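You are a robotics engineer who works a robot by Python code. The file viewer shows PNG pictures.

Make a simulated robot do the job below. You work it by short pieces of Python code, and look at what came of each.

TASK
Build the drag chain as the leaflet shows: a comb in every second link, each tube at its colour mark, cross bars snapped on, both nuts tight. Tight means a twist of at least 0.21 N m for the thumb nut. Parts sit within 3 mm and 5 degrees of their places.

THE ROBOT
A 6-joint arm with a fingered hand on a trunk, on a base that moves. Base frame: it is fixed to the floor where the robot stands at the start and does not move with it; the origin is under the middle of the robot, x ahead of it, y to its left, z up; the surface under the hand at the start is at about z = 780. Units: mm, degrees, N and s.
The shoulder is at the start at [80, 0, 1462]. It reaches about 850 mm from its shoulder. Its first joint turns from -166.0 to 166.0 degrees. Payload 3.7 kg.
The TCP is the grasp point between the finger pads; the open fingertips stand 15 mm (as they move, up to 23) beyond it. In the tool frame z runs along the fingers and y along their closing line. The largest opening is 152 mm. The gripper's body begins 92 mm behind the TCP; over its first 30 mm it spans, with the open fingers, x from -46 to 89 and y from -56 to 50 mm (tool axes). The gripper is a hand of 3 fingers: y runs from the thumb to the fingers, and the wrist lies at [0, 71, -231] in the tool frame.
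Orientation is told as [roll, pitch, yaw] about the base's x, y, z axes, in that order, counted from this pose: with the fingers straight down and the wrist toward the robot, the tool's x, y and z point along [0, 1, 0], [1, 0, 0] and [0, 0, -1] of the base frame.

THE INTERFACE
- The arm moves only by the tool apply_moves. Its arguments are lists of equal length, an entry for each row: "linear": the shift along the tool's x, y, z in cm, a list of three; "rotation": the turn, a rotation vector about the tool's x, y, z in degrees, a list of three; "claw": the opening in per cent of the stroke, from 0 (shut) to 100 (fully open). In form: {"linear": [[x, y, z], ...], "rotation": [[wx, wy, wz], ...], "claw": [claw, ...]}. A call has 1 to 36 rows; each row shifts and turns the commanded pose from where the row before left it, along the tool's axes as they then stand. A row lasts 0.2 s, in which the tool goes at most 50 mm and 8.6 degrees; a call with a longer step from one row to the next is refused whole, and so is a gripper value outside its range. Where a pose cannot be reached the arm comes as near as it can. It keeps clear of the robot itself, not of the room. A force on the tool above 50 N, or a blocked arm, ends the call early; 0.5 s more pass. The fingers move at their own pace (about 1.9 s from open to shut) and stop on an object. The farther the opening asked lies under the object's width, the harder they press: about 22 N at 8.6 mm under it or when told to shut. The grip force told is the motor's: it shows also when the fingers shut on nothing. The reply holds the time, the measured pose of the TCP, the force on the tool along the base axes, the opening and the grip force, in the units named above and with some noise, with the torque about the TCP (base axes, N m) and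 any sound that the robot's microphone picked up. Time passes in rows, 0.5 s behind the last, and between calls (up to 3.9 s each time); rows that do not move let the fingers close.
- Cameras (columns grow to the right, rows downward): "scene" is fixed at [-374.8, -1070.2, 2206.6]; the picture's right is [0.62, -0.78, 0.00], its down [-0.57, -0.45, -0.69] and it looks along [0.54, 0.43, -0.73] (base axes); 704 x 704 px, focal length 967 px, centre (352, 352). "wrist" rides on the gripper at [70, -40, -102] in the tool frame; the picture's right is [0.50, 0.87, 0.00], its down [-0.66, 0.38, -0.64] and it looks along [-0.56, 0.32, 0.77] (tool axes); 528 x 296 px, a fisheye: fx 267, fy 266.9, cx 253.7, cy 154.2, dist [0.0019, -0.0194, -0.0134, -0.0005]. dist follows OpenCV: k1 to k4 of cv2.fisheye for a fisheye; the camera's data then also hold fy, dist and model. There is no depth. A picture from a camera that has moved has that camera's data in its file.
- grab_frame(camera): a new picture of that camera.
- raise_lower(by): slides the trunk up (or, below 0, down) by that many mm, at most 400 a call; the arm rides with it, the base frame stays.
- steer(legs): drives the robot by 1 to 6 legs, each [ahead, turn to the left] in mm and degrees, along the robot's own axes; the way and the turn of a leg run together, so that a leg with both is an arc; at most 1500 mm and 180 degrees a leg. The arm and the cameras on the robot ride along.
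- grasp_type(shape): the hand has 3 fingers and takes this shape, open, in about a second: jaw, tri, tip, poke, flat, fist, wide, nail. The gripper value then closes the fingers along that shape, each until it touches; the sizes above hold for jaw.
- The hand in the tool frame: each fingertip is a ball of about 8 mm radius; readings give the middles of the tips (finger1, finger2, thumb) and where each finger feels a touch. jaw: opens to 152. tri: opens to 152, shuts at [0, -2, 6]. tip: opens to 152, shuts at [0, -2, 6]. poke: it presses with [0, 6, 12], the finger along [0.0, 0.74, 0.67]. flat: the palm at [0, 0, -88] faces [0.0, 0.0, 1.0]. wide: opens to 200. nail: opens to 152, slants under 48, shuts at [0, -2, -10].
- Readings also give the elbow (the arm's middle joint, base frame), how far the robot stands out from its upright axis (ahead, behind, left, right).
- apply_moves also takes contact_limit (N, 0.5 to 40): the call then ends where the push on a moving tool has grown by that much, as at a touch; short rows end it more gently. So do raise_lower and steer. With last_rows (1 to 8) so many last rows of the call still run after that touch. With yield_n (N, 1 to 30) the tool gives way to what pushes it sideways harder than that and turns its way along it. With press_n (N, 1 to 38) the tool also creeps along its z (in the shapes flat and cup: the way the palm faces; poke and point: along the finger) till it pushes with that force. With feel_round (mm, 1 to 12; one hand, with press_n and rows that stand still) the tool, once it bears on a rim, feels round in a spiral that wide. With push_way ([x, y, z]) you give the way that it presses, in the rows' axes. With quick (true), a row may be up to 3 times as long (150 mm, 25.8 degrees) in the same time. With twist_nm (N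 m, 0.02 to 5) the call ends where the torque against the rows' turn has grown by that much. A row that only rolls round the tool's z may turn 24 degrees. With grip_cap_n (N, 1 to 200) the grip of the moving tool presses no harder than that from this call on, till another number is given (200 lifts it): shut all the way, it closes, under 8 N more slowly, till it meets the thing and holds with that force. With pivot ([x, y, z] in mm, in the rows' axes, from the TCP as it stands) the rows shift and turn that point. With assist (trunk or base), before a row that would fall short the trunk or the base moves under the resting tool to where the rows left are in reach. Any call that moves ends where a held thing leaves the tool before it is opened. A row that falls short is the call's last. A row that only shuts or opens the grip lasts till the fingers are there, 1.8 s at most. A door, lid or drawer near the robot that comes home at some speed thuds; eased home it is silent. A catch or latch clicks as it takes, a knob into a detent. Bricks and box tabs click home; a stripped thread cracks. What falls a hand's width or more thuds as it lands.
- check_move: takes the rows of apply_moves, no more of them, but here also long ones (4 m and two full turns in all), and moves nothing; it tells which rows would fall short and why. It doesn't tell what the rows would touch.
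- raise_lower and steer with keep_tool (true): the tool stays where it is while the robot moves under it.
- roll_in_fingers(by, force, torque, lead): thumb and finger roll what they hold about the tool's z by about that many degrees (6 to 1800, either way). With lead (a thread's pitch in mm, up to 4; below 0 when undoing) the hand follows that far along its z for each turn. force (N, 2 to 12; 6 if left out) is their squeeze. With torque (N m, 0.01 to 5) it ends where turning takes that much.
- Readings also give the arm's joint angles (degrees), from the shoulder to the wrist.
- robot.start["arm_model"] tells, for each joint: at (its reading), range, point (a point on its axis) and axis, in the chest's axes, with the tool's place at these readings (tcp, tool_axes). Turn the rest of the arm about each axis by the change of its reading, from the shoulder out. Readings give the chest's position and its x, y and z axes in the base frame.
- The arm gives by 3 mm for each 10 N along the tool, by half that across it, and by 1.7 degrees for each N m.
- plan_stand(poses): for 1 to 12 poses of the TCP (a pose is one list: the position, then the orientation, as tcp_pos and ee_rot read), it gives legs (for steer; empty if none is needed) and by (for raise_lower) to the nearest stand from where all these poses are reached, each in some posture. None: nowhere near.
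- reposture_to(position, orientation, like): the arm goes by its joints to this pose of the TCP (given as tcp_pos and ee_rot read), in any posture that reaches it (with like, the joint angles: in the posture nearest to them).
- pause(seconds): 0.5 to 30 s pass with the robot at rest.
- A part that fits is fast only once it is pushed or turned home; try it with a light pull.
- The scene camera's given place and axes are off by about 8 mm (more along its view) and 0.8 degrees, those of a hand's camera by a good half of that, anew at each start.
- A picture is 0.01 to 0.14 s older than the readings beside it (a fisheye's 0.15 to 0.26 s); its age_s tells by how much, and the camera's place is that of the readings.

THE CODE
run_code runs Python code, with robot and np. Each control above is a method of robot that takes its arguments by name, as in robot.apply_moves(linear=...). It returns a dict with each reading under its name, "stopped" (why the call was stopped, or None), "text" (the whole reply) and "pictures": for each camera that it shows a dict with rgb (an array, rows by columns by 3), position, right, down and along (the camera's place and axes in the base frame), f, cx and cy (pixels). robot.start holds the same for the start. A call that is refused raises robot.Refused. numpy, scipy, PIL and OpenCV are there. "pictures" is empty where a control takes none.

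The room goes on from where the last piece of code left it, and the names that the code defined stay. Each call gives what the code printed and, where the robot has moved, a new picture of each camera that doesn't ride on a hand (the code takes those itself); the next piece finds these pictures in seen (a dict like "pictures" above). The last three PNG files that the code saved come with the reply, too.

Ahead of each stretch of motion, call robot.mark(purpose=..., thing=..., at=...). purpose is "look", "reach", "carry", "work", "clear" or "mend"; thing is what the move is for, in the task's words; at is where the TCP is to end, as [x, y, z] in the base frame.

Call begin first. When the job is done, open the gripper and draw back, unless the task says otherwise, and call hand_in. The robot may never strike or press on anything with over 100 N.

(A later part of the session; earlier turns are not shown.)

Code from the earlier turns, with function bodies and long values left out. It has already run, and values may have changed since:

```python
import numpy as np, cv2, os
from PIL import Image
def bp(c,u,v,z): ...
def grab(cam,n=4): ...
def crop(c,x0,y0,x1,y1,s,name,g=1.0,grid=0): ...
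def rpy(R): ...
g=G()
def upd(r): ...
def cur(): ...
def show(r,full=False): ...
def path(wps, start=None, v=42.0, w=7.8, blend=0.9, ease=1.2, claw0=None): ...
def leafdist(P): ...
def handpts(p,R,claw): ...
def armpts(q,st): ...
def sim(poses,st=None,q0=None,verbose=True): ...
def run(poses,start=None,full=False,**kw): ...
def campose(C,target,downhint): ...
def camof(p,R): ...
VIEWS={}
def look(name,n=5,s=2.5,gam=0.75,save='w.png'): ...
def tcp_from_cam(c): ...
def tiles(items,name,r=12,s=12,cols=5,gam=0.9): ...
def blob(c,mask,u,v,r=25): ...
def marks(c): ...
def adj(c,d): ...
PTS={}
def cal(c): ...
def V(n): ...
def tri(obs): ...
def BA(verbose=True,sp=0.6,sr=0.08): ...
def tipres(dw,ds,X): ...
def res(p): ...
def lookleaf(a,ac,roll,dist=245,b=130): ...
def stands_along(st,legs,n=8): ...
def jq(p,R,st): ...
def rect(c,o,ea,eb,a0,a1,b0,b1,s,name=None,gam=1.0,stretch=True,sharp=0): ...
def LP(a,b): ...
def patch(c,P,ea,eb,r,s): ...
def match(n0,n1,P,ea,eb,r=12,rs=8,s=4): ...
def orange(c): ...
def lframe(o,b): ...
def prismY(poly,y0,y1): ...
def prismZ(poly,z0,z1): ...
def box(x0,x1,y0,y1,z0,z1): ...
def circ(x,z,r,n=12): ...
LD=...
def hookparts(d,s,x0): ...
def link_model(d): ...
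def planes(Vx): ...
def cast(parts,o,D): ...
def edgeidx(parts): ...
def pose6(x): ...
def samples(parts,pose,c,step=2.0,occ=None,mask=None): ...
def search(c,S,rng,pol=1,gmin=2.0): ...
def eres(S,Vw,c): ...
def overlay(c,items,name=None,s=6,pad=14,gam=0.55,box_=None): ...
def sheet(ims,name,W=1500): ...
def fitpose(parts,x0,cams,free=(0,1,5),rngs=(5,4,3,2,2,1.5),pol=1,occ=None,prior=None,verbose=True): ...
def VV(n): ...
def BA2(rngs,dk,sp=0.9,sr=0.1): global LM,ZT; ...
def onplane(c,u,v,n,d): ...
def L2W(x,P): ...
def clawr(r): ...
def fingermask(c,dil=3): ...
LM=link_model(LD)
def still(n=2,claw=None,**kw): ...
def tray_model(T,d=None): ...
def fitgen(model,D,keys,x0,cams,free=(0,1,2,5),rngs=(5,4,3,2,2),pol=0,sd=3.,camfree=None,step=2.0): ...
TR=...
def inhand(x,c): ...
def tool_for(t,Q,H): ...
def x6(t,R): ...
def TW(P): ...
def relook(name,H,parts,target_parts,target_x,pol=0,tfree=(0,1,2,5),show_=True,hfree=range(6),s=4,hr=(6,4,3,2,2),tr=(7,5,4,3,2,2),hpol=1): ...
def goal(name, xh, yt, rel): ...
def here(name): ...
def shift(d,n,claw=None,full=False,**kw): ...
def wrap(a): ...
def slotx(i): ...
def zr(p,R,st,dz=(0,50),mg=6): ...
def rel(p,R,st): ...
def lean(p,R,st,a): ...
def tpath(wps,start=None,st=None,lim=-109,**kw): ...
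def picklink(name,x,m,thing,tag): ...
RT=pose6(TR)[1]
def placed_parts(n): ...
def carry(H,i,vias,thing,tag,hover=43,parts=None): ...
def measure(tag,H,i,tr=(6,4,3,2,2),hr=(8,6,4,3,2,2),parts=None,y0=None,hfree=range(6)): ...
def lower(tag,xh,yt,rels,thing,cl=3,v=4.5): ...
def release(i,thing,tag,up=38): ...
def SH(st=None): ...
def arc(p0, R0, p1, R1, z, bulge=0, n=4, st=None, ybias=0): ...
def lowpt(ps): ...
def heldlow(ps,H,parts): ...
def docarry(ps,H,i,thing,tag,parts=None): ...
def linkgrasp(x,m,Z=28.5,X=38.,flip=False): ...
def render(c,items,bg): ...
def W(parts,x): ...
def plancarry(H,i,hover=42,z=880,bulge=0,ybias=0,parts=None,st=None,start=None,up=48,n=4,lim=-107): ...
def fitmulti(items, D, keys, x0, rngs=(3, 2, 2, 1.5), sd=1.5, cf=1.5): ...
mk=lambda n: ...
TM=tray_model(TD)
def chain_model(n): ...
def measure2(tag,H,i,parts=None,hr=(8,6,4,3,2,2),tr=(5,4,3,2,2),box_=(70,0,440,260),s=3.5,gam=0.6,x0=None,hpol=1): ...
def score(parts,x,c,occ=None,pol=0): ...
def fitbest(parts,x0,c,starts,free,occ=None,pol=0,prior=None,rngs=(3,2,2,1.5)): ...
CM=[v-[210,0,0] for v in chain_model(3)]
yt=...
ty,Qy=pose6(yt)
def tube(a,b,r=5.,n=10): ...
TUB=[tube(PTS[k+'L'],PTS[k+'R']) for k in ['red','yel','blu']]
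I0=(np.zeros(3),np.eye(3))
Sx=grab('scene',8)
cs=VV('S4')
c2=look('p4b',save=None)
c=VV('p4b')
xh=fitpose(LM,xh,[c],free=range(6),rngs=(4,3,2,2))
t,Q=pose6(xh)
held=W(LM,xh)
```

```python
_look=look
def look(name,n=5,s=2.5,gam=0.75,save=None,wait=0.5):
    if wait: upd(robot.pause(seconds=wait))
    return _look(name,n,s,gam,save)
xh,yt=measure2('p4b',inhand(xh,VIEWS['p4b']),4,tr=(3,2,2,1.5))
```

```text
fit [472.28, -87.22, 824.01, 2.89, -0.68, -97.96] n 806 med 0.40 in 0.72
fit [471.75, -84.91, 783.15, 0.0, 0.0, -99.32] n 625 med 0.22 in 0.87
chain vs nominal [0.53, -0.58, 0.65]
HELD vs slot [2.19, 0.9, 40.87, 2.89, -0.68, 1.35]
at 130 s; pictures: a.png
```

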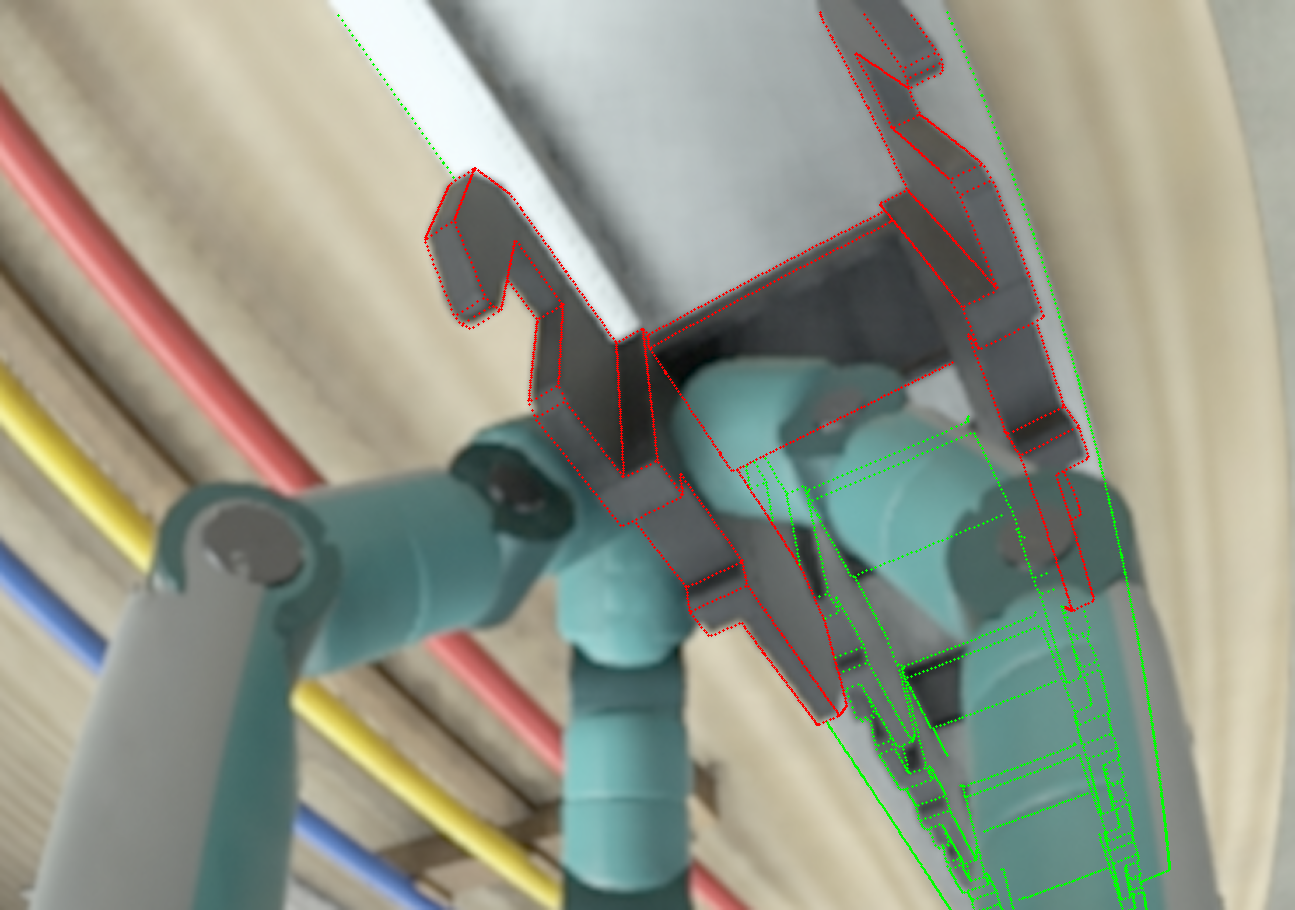

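```python
lower('p4b',xh,yt,[[0,0,38.3,0.6,0,0]],'fourth link'); look('p4c')
xh,yt=measure2('p4c',inhand(xh,VIEWS['p4b']),4,tr=(4,3,2,2,1.5),hr=(4,3,2,2))
```

```text
rows 4 margin 16 maxdq 1 leaflet 245 armlow 1049 end [-78.0, 0.0, 88.0, -37.0, -99.0, -79.0]  
STOP: None time_s 130.8 | tcp_pos [498.5, -125.9, 846.5] | ee_rot [1.6, -1.3, 109.7] | force [-0.3, 0.0, -0.7] | ft_torque [-0.01, -0.03, 0.01] | opening 8.0 | grasp_force 22.0 | fingertips [[14.5, 7.0, 6.4], [-6.3, 2.4, 5.6], [0.2, -5.9, 4.0]] | joint angles [-78.1, 0.4, 0.0, 87.7, -37.4, -98.5, -78.8] | chest position [177.3, -172.6, 1464.1]
   > touch: [[10.3, 6.6, 5.4], -, -]
   > joints allow a turn about the tool's z of: [30.0, -80.0]
fit [473.83, -84.18, 821.41, 1.06, -0.22, -99.47] n 823 med 0.35 in 0.73
fit [472.03, -84.36, 782.7, 0.0, 0.0, -99.27] n 595 med 0.20 in 0.85
chain vs nominal [-0.06, -0.39, 0.2]
HELD vs slot [-0.47, 1.75, 38.71, 1.06, -0.22, -0.2]
at 131 s; pictures: scene, a.png
```

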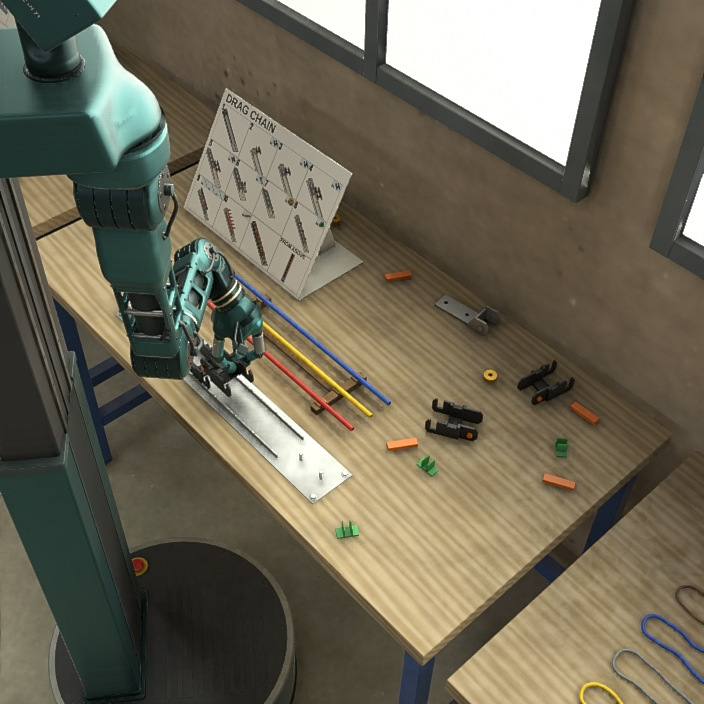

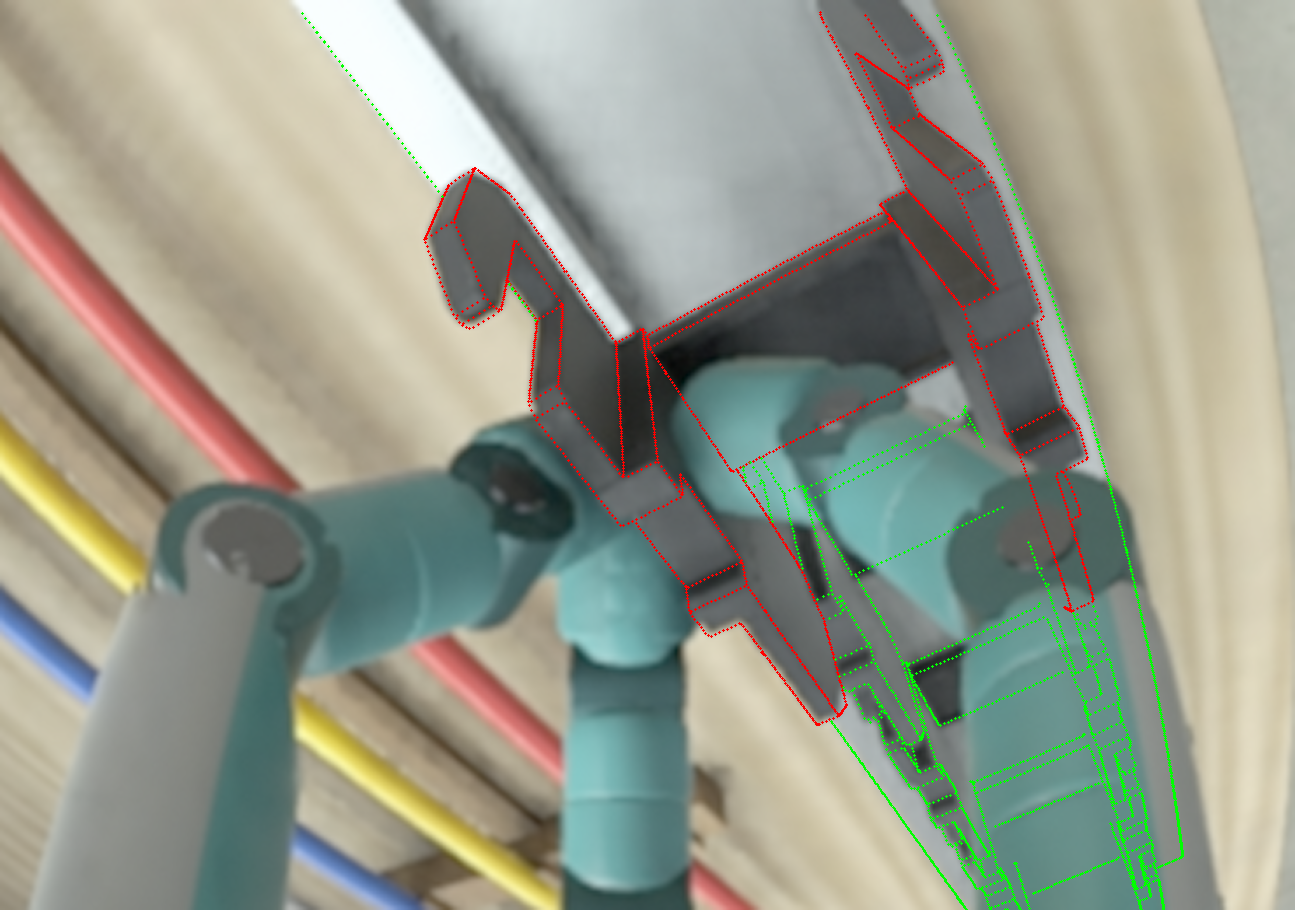

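```python
lower('p4c',xh,yt,[[0,0,37.6,1.0,-0.2,-0.2]],'fourth link'); look('p4d')
xh,yt=measure2('p4d',inhand(xh,VIEWS['p4c']),4,tr=(4,3,2,2,1.5),hr=(4,3,2,2))
```

```text
rows 1 margin 17 maxdq 0 leaflet 244 armlow 1048 end [-78.0, 0.0, 88.0, -37.0, -98.0, -79.0]  
STOP: None time_s 131.8 | tcp_pos [495.7, -126.1, 847.4] | ee_rot [1.6, -1.3, 109.7] | force [0.4, -0.4, -0.9] | ft_torque [0.02, -0.03, -0.01] | opening 8.0 | grasp_force 22.2 | fingertips [[14.5, 7.0, 6.4], [-6.3, 2.4, 5.6], [0.2, -5.9, 4.0]] | joint angles [-78.4, 0.1, 0.0, 87.8, -37.4, -98.5, -78.3] | chest position [177.4, -172.5, 1464.1]
   > touch: [[9.9, 6.4, 5.9], -, -]
   > joints allow a turn about the tool's z of: [30.0, -80.0]
fit [470.4, -84.32, 820.85, 1.04, -0.03, -99.43] n 812 med 0.41 in 0.73
fit [473.56, -79.32, 779.44, 0.0, 0.0, -99.3] n 528 med 0.27 in 0.81
chain vs nominal [-5.28, 0.3, -3.06]
HELD vs slot [5.45, -2.31, 41.41, 1.04, -0.03, -0.13]
at 132 s; pictures: scene, a.png
```

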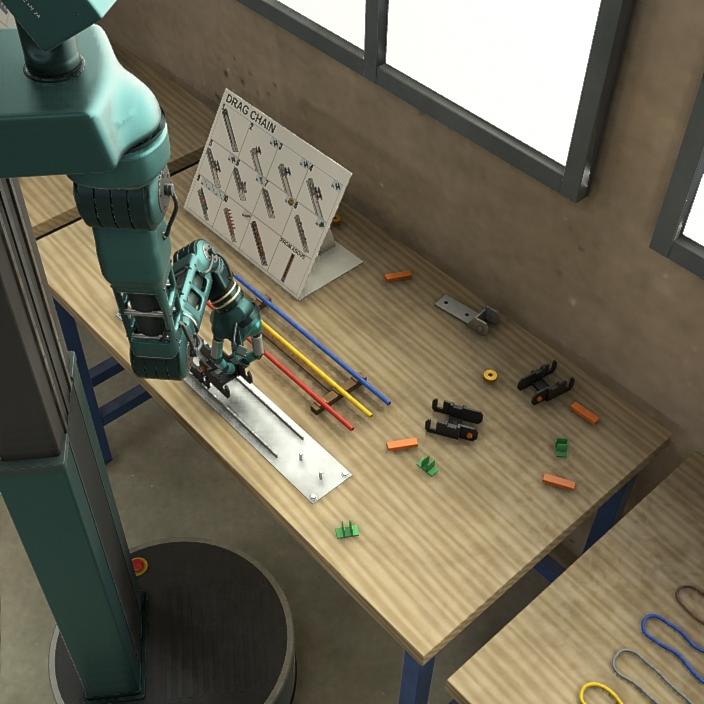

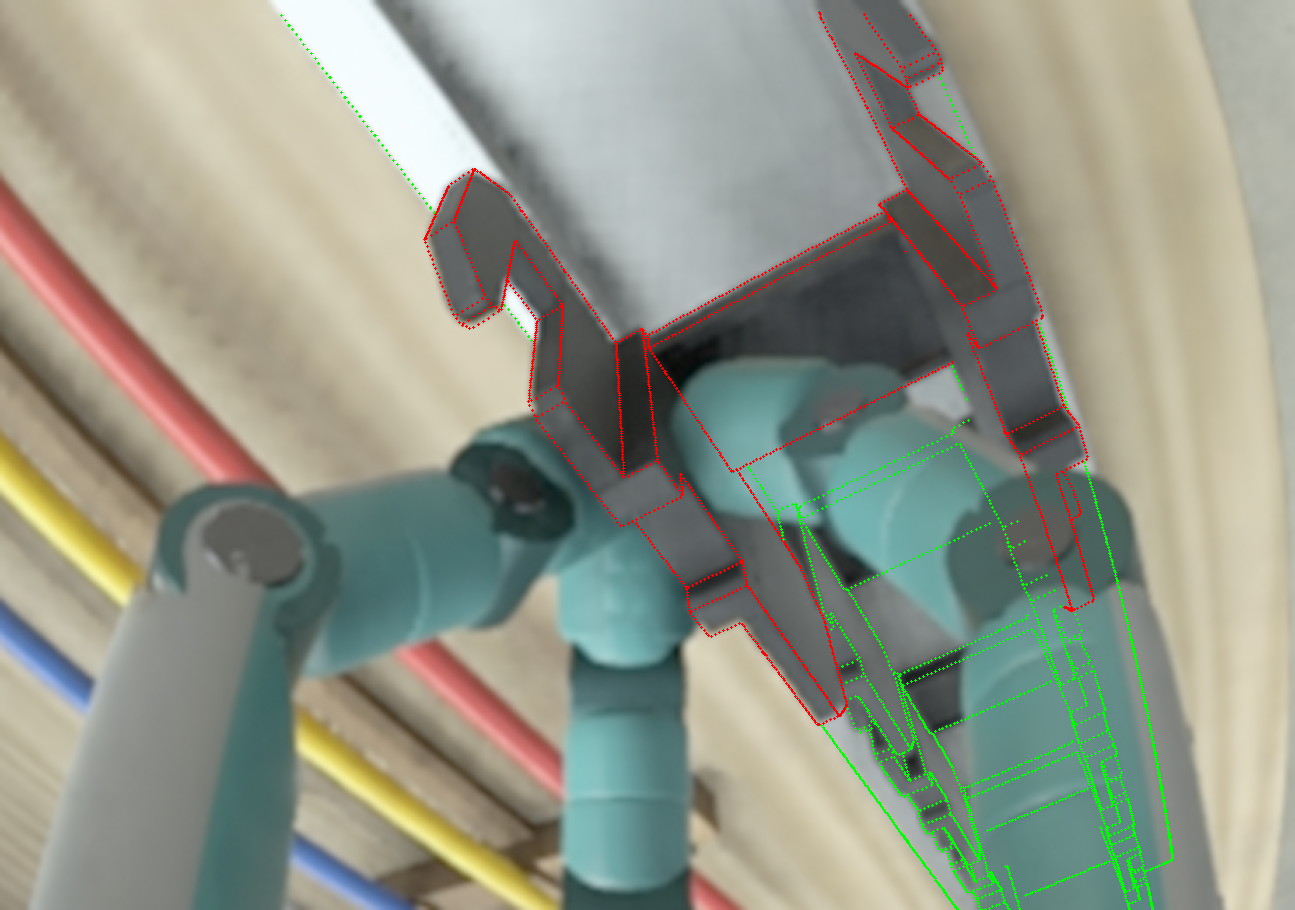

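```python
c=VV('p4c'); yt4c=np.array([472.03,-84.36,782.7,0,0,-99.27]); ty,Qy=pose6(yt4c)
TUBL=[]
for tb in TUB:
    m=tb.mean(0); x=fitpose([tb-m],np.r_[m,0,0,0],[c,VV('p4b')],free=(0,5),rngs=(3,2,1.5),pol=0,occ=W(LM,xh),verbose=False); print(x-np.r_[m,0,0,0])
    TUBL.append((W([tb-m],x)[0]-ty)@Qy+[210,0,0])
def measure2(tag,H,i,parts=None,hr=(8,6,4,3,2,2),tr=(3,2,2,1.5),box_=(70,0,440,260),s=3.5,gam=0.6,hpol=1,tubes=True):
    parts=parts or LM
    c=VV(tag); p,R=here(tag); x=fitpose(parts,x6(p+R@H[0],R@H[1]),[c],free=range(6),rngs=hr,pol=hpol); t,Q=pose6(x); held=[v@Q.T+t for v in parts]
    o=np.array([70.*(i-1),0,0]); CM=[v-o for v in chain_model(i-1)+(TUBL if tubes else [])]
    y=fitbest(CM,slotx(i)+[0,0,0.2,0,0,0.1],c,[[0,0,0],[0,-1.5,0],[0,1.5,0],[1.5,0,0],[-1.5,0,0]],(0,1,2,5),occ=held,prior=[0.6,1,0.2,1,1,0.1],rngs=tr); ty,Qy=pose6(y)
    g.rel=x6(Qy.T@(t-ty),Qy.T@Q); print('HELD vs slot',np.round(g.rel,2).tolist())
    overlay(c,[(parts,(t,Q)),(CM,(ty,Qy),held)],'a.png',s=s,box_=box_,gam=gam)
    return x,y
xh,yt=measure2('p4d',inhand(xh,VIEWS['p4d']),4,hr=(3,2,2))
```

```text
[-0.4  0.   0.   0.   0.   0.1]
[-1.3  0.   0.   0.   0.   0.2]
[-1.1  0.   0.   0.   0.   0.1]
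fit [470.41, -84.32, 820.85, 1.04, -0.02, -99.43] n 814 med 0.41 in 0.72
  score 0.488 [0.1, -0.95, 0.54, 0.0, 0.0, -0.01]
  score 0.487 [-0.01, -0.95, 0.54, 0.0, 0.0, -0.01]
  score 0.486 [-0.12, -0.95, 0.53, 0.0, 0.0, -0.01]
  score 0.486 [0.25, -0.96, 0.55, 0.0, 0.0, -0.01]
HELD vs slot [0.07, -1.04, 37.61, 1.04, -0.02, -0.13]
at 132 s; pictures: a.png
```

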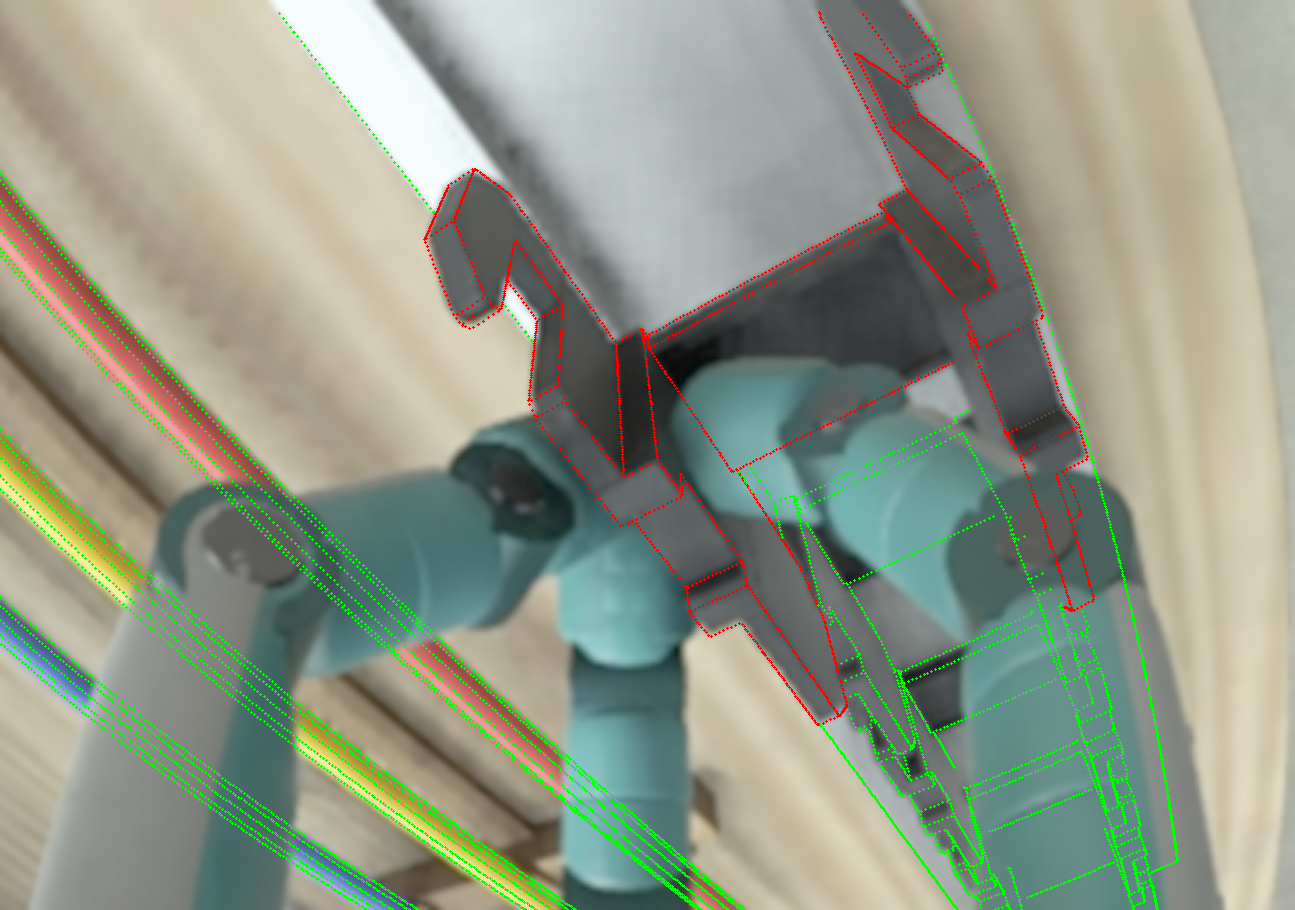

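```python
def rowsto(tag,xh,yt,rels,thing,cl=4,**kw):
    s0=here(tag); ps=[goal(tag,xh,yt,r)+(g.claw,) for r in rels]; q,bad=sim(ps,verbose=False); assert not bad
    robot.mark(purpose='carry',thing=thing,at=goal(tag,xh,yt,[0,0,0])[0].round(1).tolist())
    return run(ps,start=s0,contact_limit=cl,**kw)
o=[1.0,0,-0.1]
rowsto('p4d',xh,yt,[[0,0,36.2]+o,[0,0.5,35]+o,[0,0.3,34]+o,[0,-0.4,32.6]+o,[0,0,30]+o,[0,0,26]+o,[0,0,22]+o,[0,0,18]+o,[0,0,14.5]+o],'fourth link'); look('p4e')
xh,yt=measure2('p4e',inhand(xh,VIEWS['p4d']),4)
```

```text
STOP: None time_s 134.6 | tcp_pos [495.6, -126.3, 822.1] | ee_rot [1.6, -1.3, 109.7] | force [0.8, 0.2, -0.8] | ft_torque [0.02, -0.04, 0.02] | opening 8.0 | grasp_force 22.4 | fingertips [[14.5, 7.0, 6.4], [-5.2, 2.7, 5.2], [0.2, -5.9, 4.0]] | joint angles [-78.2, 1.1, 0.0, 81.4, -37.0, -94.1, -75.3] | chest position [177.5, -172.5, 1464.0]
   > touch: [[10.1, 6.4, 5.7], -, -]
   > joints allow a turn about the tool's z of: [50.0, -80.0]
fit [473.34, -84.7, 798.63, 1.07, 0.54, -99.5] n 832 med 0.30 in 0.76
  score 0.482 [0.89, 0.8, 1.8, 0.0, 0.0, 0.1]
  score 0.313 [-1.14, 0.54, 0.39, 0.0, 0.0, -0.52]
  score 0.313 [-1.2, 0.54, 0.38, 0.0, 0.0, -0.52]
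  score 0.312 [-0.95, 0.54, 0.39, 0.0, 0.0, -0.52]
HELD vs slot [-0.83, 0.17, 14.12, 1.07, 0.54, -0.3]
at 135 s; pictures: scene, a.png
```

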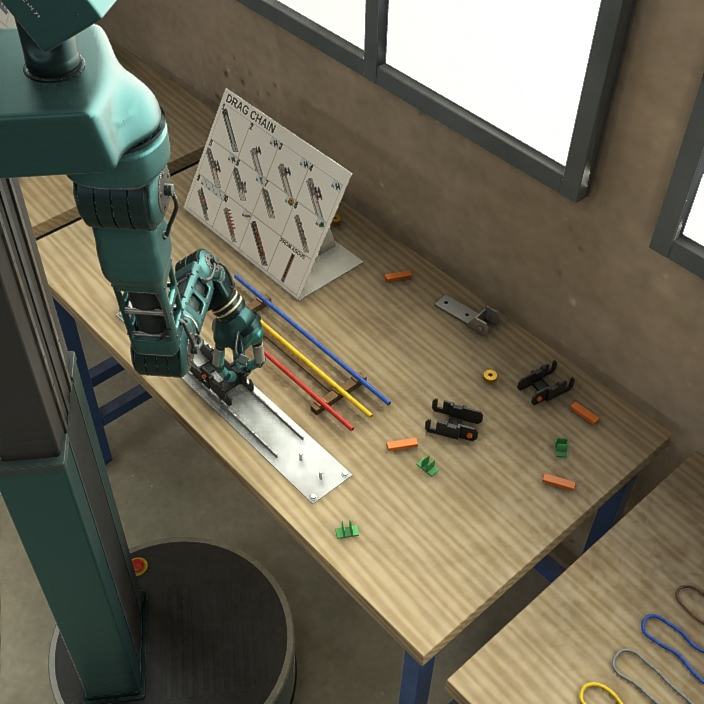

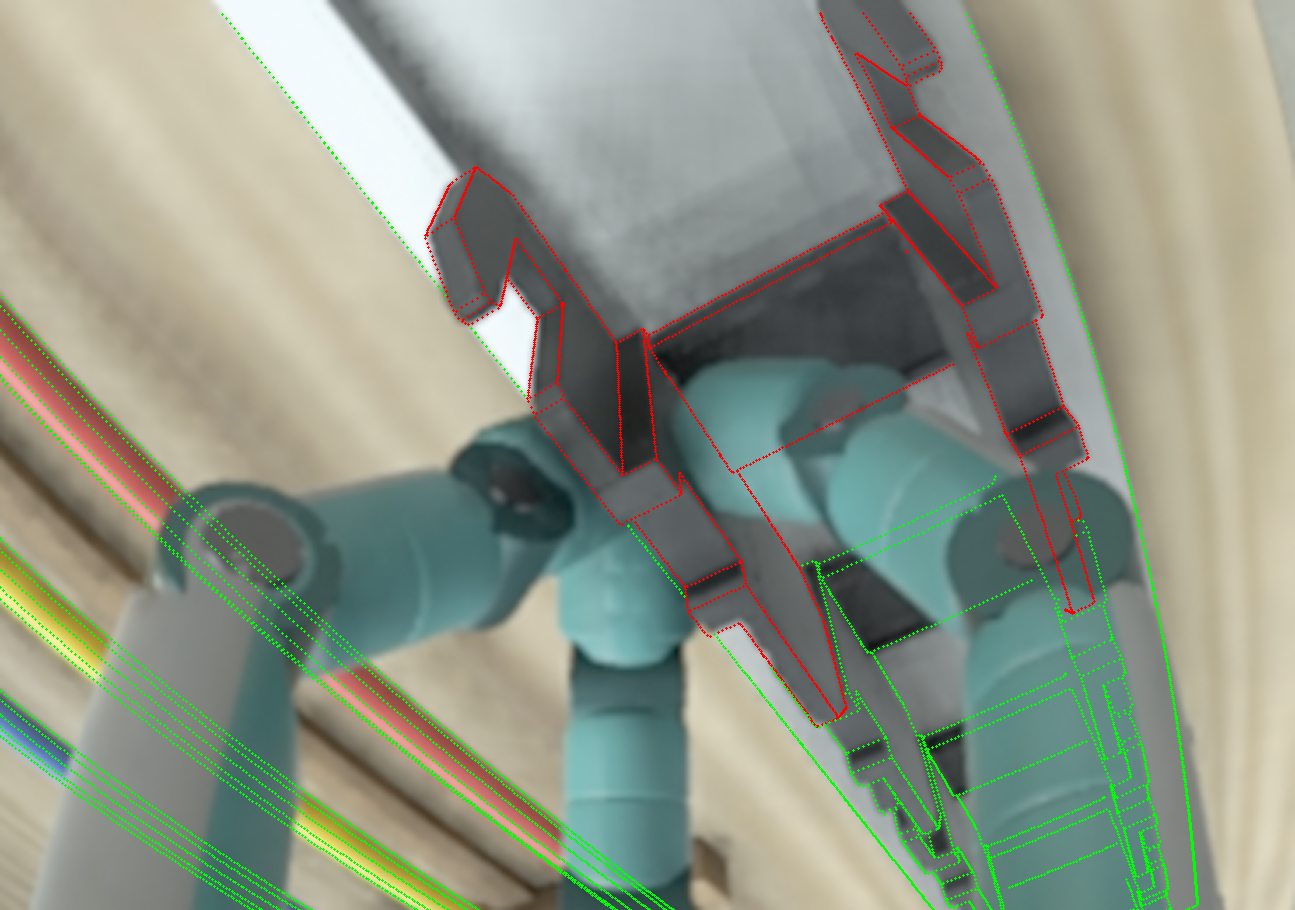

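```python
o=[0.8,0.3,-0.1]
rowsto('p4e',xh,yt,[[-0.4,0.2,12]+o,[-0.3,0.4,10]+o,[-0.3,-0.1,8.5]+o,[-0.3,0.1,6]+o,[-0.3,0.1,3]+o,[-0.3,0.1,0]+o,[-0.3,0.1,-3]+o],'fourth link',cl=6); look('p4f',wait=0.5)
xh,yt=measure2('p4f',inhand(xh,VIEWS['p4e']),4)
def release(i,thing,tag,up=38):
    p0,R0=cur(); robot.mark(purpose='clear',thing=thing,at=(p0+[0,0,up]).round(1).tolist())
    show(still(1,23)); p0,R0=cur()
    run(path([(p0+[0,0,up],R0)],v=20)); look(tag); c=VV(tag)
    x=fitpose(LM,slotx(i),[c],free=range(6),rngs=(7,5,4,3,2,2),prior=[3,3,3,2,2,2]); t,Q=pose6(x)
    print('link',i,'vs nominal',np.round(x6(RT.T@(t-slotx(i)[:3]),RT.T@Q),2).tolist())
    overlay(c,[(LM,(t,Q)),(chain_model(i-1),pose6(TR),W(LM,x))],'a.png',s=3.5,box_=(70,0,440,260),gam=0.6)
    return x
if g.rel[2]<3.5: x=release(4,'fourth link','p4z')
```

```text
STOP: None time_s 136.8 | tcp_pos [498.0, -126.7, 807.9] | ee_rot [2.1, -1.6, 109.9] | force [0.7, 0.5, 4.6] | ft_torque [0.07, 0.01, 0.01] | opening 7.9 | grasp_force 22.1 | fingertips [[14.5, 7.0, 6.4], [-5.2, 2.7, 5.2], [0.2, -5.9, 4.0]] | joint angles [-77.8, 2.3, 0.0, 76.5, -36.6, -91.3, -73.7] | chest position [176.3, -172.7, 1465.2]
   > touch: [[10.6, 6.1, 5.9], -, -]
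   > joints allow a turn about the tool's z of: [260.0, -80.0]
fit [472.26, -84.44, 783.68, -0.23, 1.11, -99.61] n 844 med 0.34 in 0.73
  score 0.522 [0.77, -0.01, 0.38, 0.0, 0.0, 0.01]
  score 0.522 [0.77, -0.01, 0.38, 0.0, 0.0, 0.01]
  score 0.521 [0.8, -0.01, 0.38, 0.0, 0.0, 0.01]
  score 0.521 [0.8, -0.01, 0.38, 0.0, 0.0, 0.01]
HELD vs slot [-0.78, -0.13, 0.6, -0.23, 1.11, -0.32]
STOP: None time_s 138.9 | tcp_pos [498.1, -126.6, 807.9] | ee_rot [2.2, -1.6, 109.9] | force [-0.1, -0.6, -0.6] | ft_torque [0.01, -0.01, 0.01] | opening 35.6 | grasp_force 0.0 | fingertips [[21.9, 12.9, 6.2], [-23.1, 12.8, 5.9], [0.6, -26.2, 5.8]] | joint angles [-77.8, 2.3, 0.0, 76.6, -36.6, -91.4, -73.8] | chest position [176.8, -172.6, 1465.1]
   > mean force: [-0.03, 0.26, 0.22]
   > joints allow a turn about the tool's z of: [80.0, -80.0]
STOP: None time_s 140.1 | tcp_pos [498.1, -126.0, 845.1] | ee_rot [2.2, -1.6, 109.9] | force [0.5, 0.0, -0.1] | ft_torque [0.0, 0.01, 0.02] | opening 35.4 | grasp_force 0.0 | fingertips [[21.9, 12.9, 6.2], [-23.1, 12.8, 5.9], [0.6, -26.2, 5.8]] | joint angles [-77.9, 0.8, 0.0, 86.6, -37.0, -98.2, -78.8] | chest position [176.8, -172.6, 1465.0]
   > joints allow a turn about the tool's z of: [30.0, -80.0]
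fit [471.73, -86.06, 783.75, -0.08, 0.9, -98.59] n 756 med 0.39 in 0.71
link 4 vs nominal [1.67, -0.41, 1.25, -0.08, 0.9, 0.81]
at 141 s; pictures: scene, a.png
```

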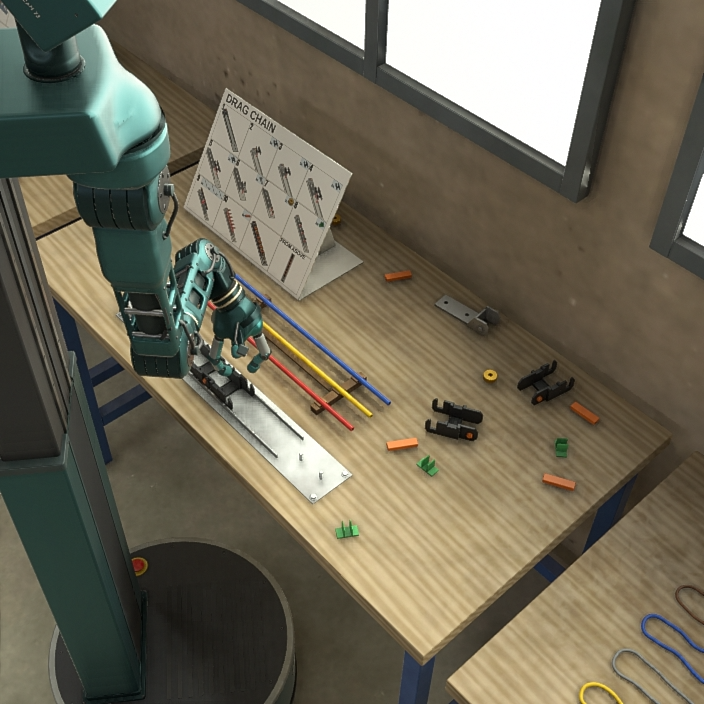

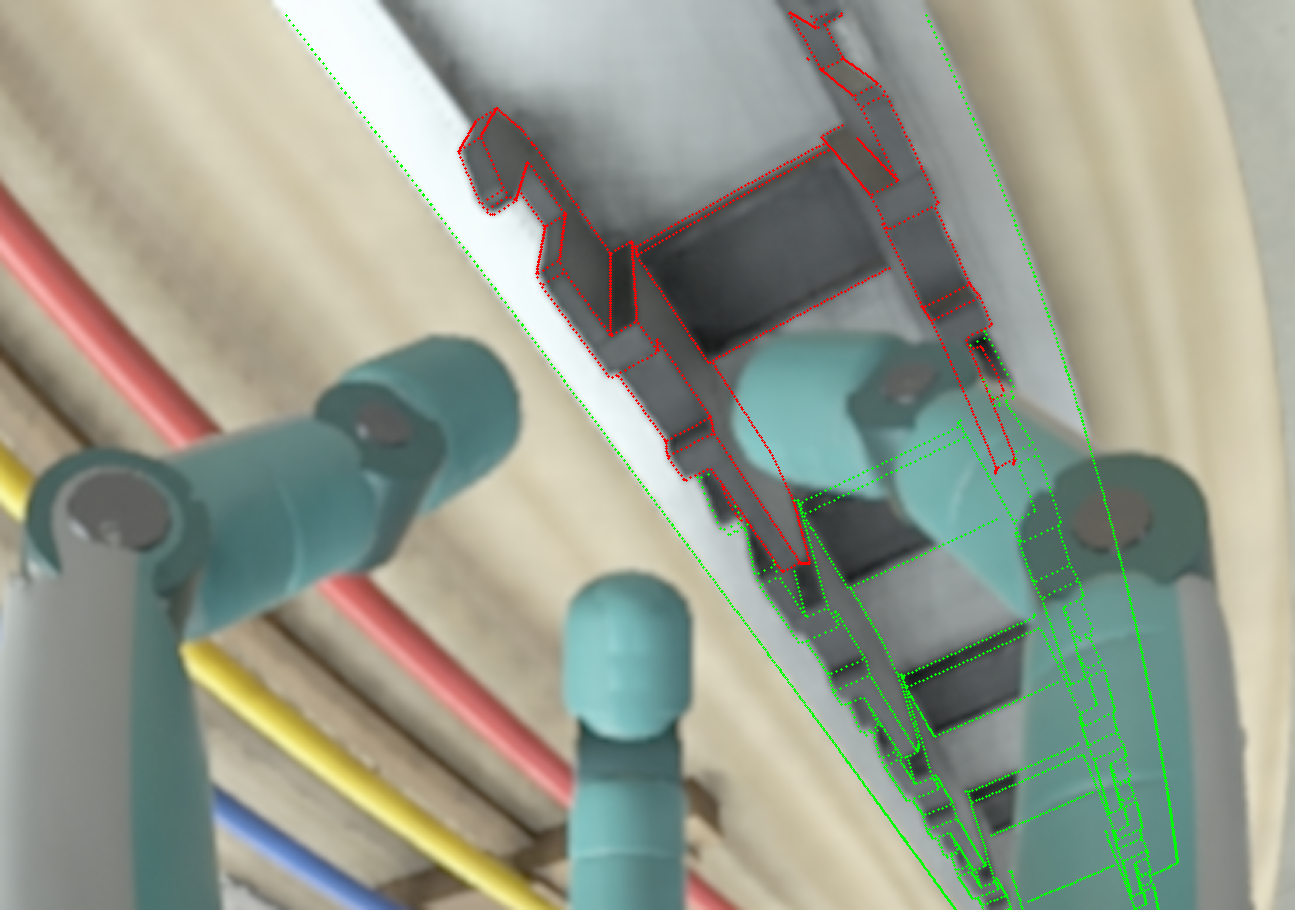

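```python
S9=grab('scene',16); VIEWS['S9']=S9
ims=[]
for c,b,s in [(S9,(428,285,505,342),11),(VIEWS['f1'],(465,195,528,262),9)]:
    crop(c,*b,s,'t.png',g=0.6); ims.append(np.array(Image.open('t.png')))
for c,b,s in [(S9,(412,450,444,482),12),(S9,(331,514,363,546),12),(S9,(546,432,578,464),12),(VIEWS['e1'],(160,150,210,202),8),(VIEWS['b1'],(460,42,505,92),8),(VIEWS['f1'],(410,138,450,185),8),(S9,(476,362,504,390),12)]:
    crop(c,*b,s,'t.png',g=0.7); ims.append(np.array(Image.open('t.png')))
sheet(ims,'a.png',W=1600)
```

```text
at 141 s; pictures: t.png, a.png
```

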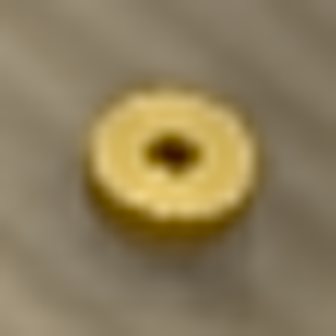

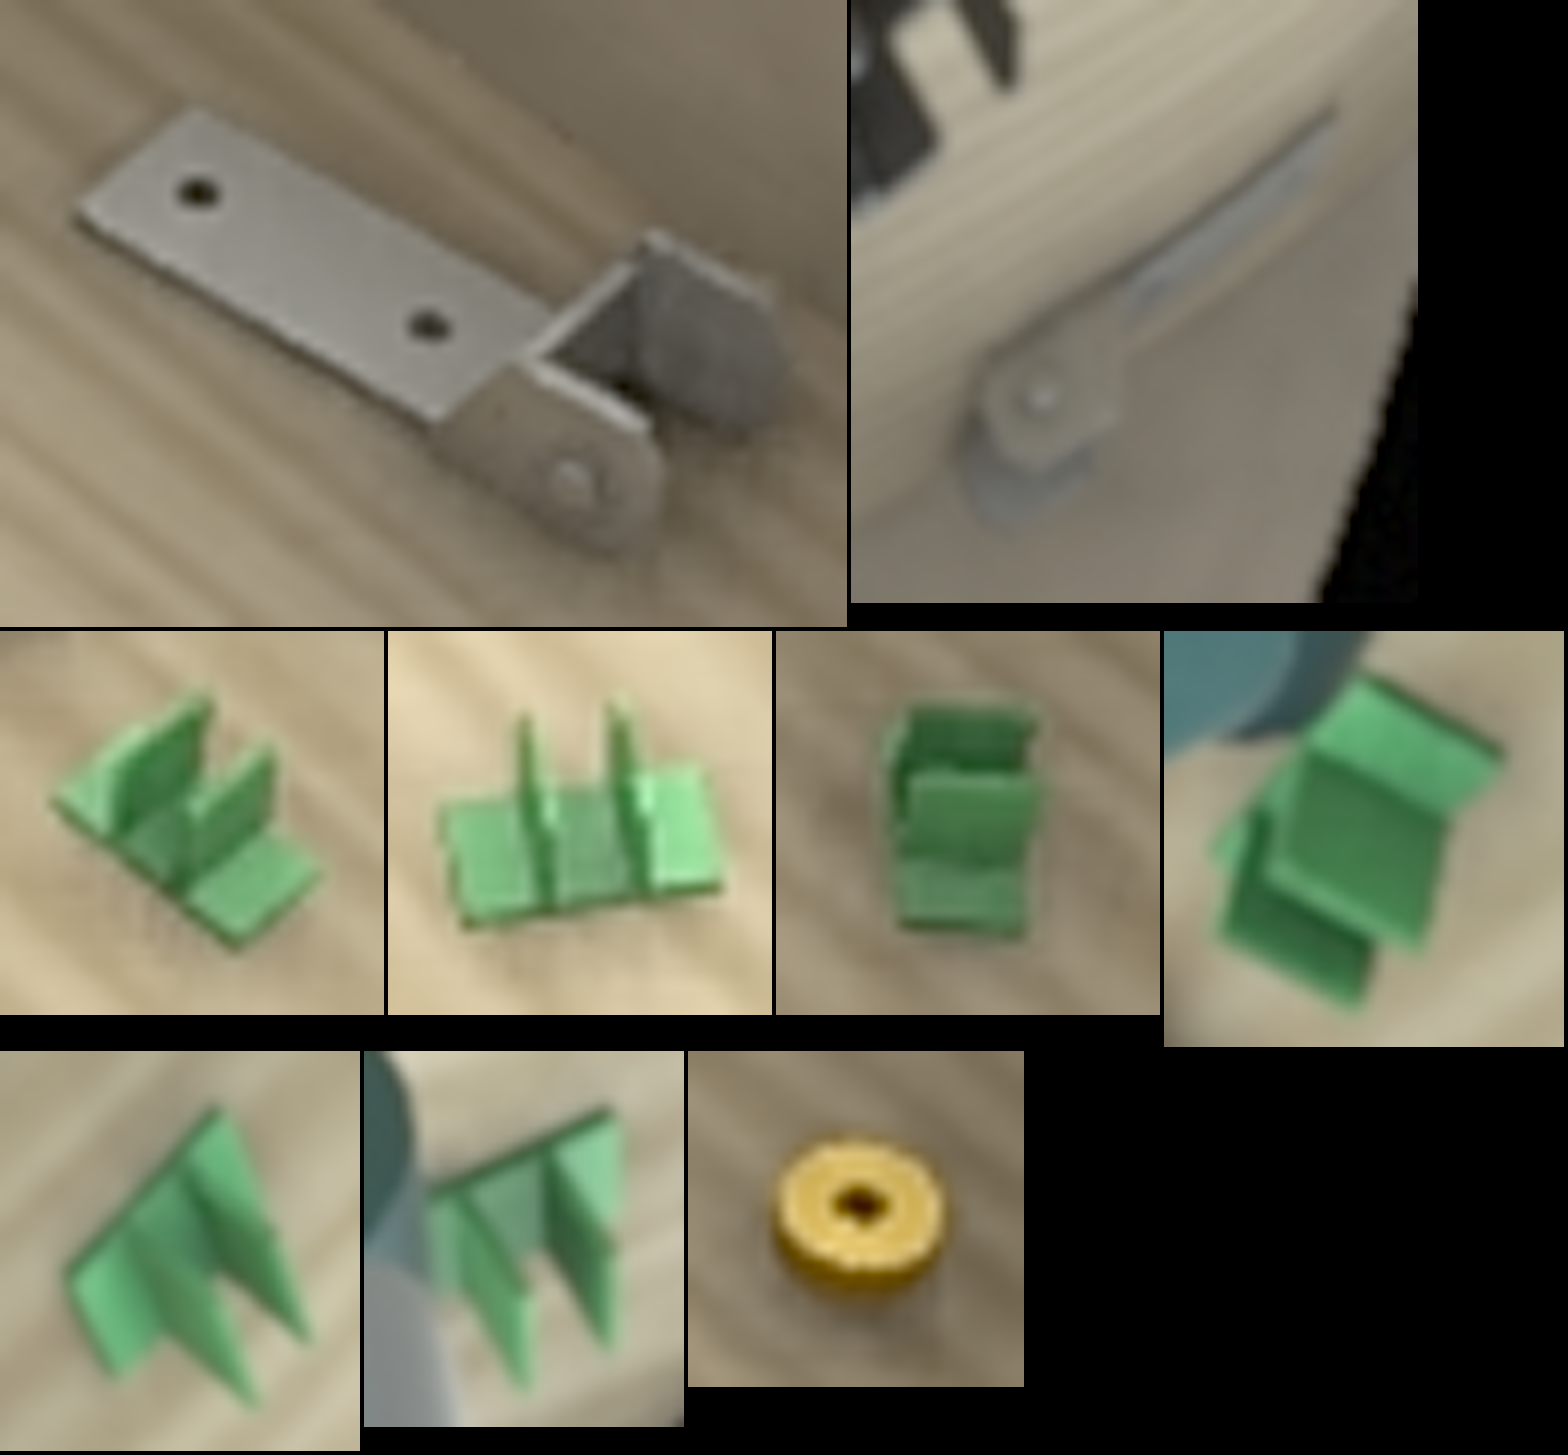

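```python
ZT=779.
BD=dict(xw0=20.,xw1=24.,hw=30.,xc=24.,x1=121.,pw=20.,pt=3.,h1=50.,h2=106.,hr=3.6)
def bracket_model(d,holes=True):
    L=LD;H=L['H'];xe=L['xe'];ch=L['ch'];out=[]
    for s in (1,-1):
        out+=[prismY([(-xe+ch,0),(d['xc'],0),(d['xc'],H),(-xe+ch,H),(-xe,H-ch),(-xe,ch)],s*L['wi'],s*L['wc']),prismY(circ(0,L['zp'],L['rp']),s*L['wc'],s*L['yp'])]
    out+=[box(d['xw0'],d['xw1'],-L['wi'],L['wi'],0,d['hw']),box(d['xw1'],d['x1'],-d['pw'],d['pw'],0,d['pt'])]
    return out
cs=VV('S9'); h1=bp(cs,466.5,314.2,782); h2=bp(cs,445.5,302,782); d=h2-h1; print(h1,h2,np.linalg.norm(d)); b=np.degrees(np.arctan2(d[1],d[0])); o=h1-d/np.linalg.norm(d)*50
XB=np.array([o[0],o[1],ZT,0,0,b])
XB,BD=fitgen(bracket_model,BD,['xw0','xw1','hw','xc','x1','pw','pt'],XB,[cs],free=(0,1,5),rngs=(3,2,2,1.5),sd=4)
BM=bracket_model(BD); t,R=pose6(XB); print('holes',R.T@(h1-t),R.T@(h2-t))
CD=dict(l=10.,w=19.5,t=3.,fy=6.7,ft=1.2,fu=0.4,fh=24.)
def comb_model(d):
    out=[box(-d['l'],d['l'],-d['w'],d['w'],0,d['t'])]
    for s in (1,-1):
        poly=np.array([(s*d['fy']-d['ft'],d['t']),(s*d['fy']+d['ft'],d['t']),(s*d['fy']+d['fu'],d['fh']),(s*d['fy']-d['fu'],d['fh'])])
        out.append(np.r_[np.c_[np.full(4,-d['l']),poly],np.c_[np.full(4,d['l']),poly]])
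    return out
CB={}
for k,(u,v),b in [('m',(427.5,468),-3),('n',(346.7,532),42),('f',(561.5,450),-62)]:
    p=bp(cs,u,v,782); CB[k]=fitbest(comb_model(CD),[p[0],p[1],ZT,0,0,b],cs,[[dx,dy,0,0,0,a] for dx in(-2,2) for dy in (-2,2) for a in (-8,0,8)],(0,1,5)); print(k,CB[k])
CB['m'],CD=fitgen(comb_model,CD,['l','w','t','fy','ft','fu','fh'],CB['m'],[cs,VV('e1'),VV('b1'),VV('f1'),VV('t1')],free=(0,1,5),camfree=2.0,rngs=(4,3,2,2,1.5))
CMB=comb_model(CD)
sheet([overlay(cs,[(BM,pose6(XB))],s=10,pad=5)]+[overlay(cs,[(CMB,pose6(CB[k]))],s=11,pad=5) for k in CB]+[overlay(VV(n),[(CMB,pose6(CB['m']))],s=8,pad=6) for n in ['e1','b1']],'a.png')
```

```text
[ 942.6 -365.6  782. ] [ 945.2 -309.7  782. ] 55.98835294071543
pose [938.32, -420.38, 779.0, 0.0, 0.0, 85.64] {'xw0': 22.8, 'xw1': 23.2, 'hw': 31.2, 'xc': 22.4, 'x1': 127.0, 'pw': 19.3, 'pt': 2.2, 'h1': 50.0, 'h2': 106.0, 'hr': 3.6} 
holes [55.  -0.1  3. ] [110.9   1.6   3. ]
  score 0.611 [2.45, 2.65, 0.0, 0.0, 0.0, -4.71]
  score 0.611 [2.46, 2.65, 0.0, 0.0, 0.0, -4.68]
  score 0.606 [2.39, 2.6, 0.0, 0.0, 0.0, -4.86]
  score 0.606 [2.43, 2.61, 0.0, 0.0, 0.0, -4.61]
m [ 563.9 -533.3  779.     0.     0.    -7.7]
  score 0.656 [1.78, 0.06, 0.0, 0.0, 0.0, 7.5]
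  score 0.656 [1.78, 0.06, 0.0, 0.0, 0.0, 7.48]
  score 0.656 [1.78, 0.06, 0.0, 0.0, 0.0, 7.48]
  score 0.656 [1.78, 0.06, 0.0, 0.0, 0.0, 7.48]
n [ 362.1 -505.5  779.     0.     0.    49.5]
  score 0.614 [-1.79, 5.19, 0.0, 0.0, 0.0, 4.21]
  score 0.613 [-1.79, 5.2, 0.0, 0.0, 0.0, 4.25]
  score 0.613 [-1.81, 5.19, 0.0, 0.0, 0.0, 4.24]
  score 0.613 [-1.81, 5.19, 0.0, 0.0, 0.0, 4.24]
f [ 757.1 -702.1  779.     0.     0.   -57.8]
pose [564.99, -532.92, 779.0, 0.0, 0.0, -6.89] {'l': 10.3, 'w': 19.4, 't': 0.9, 'fy': 6.9, 'ft': 0.0, 'fu': 0.1, 'fh': 23.6} [[-0.0, -0.1, 0.0, 0.0, -0.0, -0.0], [0.2, -0.5, -0.4, 0.0, 0.0, 0.0], [0.2, -0.7, -0.3, 0.0, 0.0, -0.0], [2.0, -1.3, -1.1, 0.0, 0.1, -0.0], [-0.9, 0.5, -0.6, -0.0, -0.1, -0.0]]
at 141 s; pictures: a.png
```

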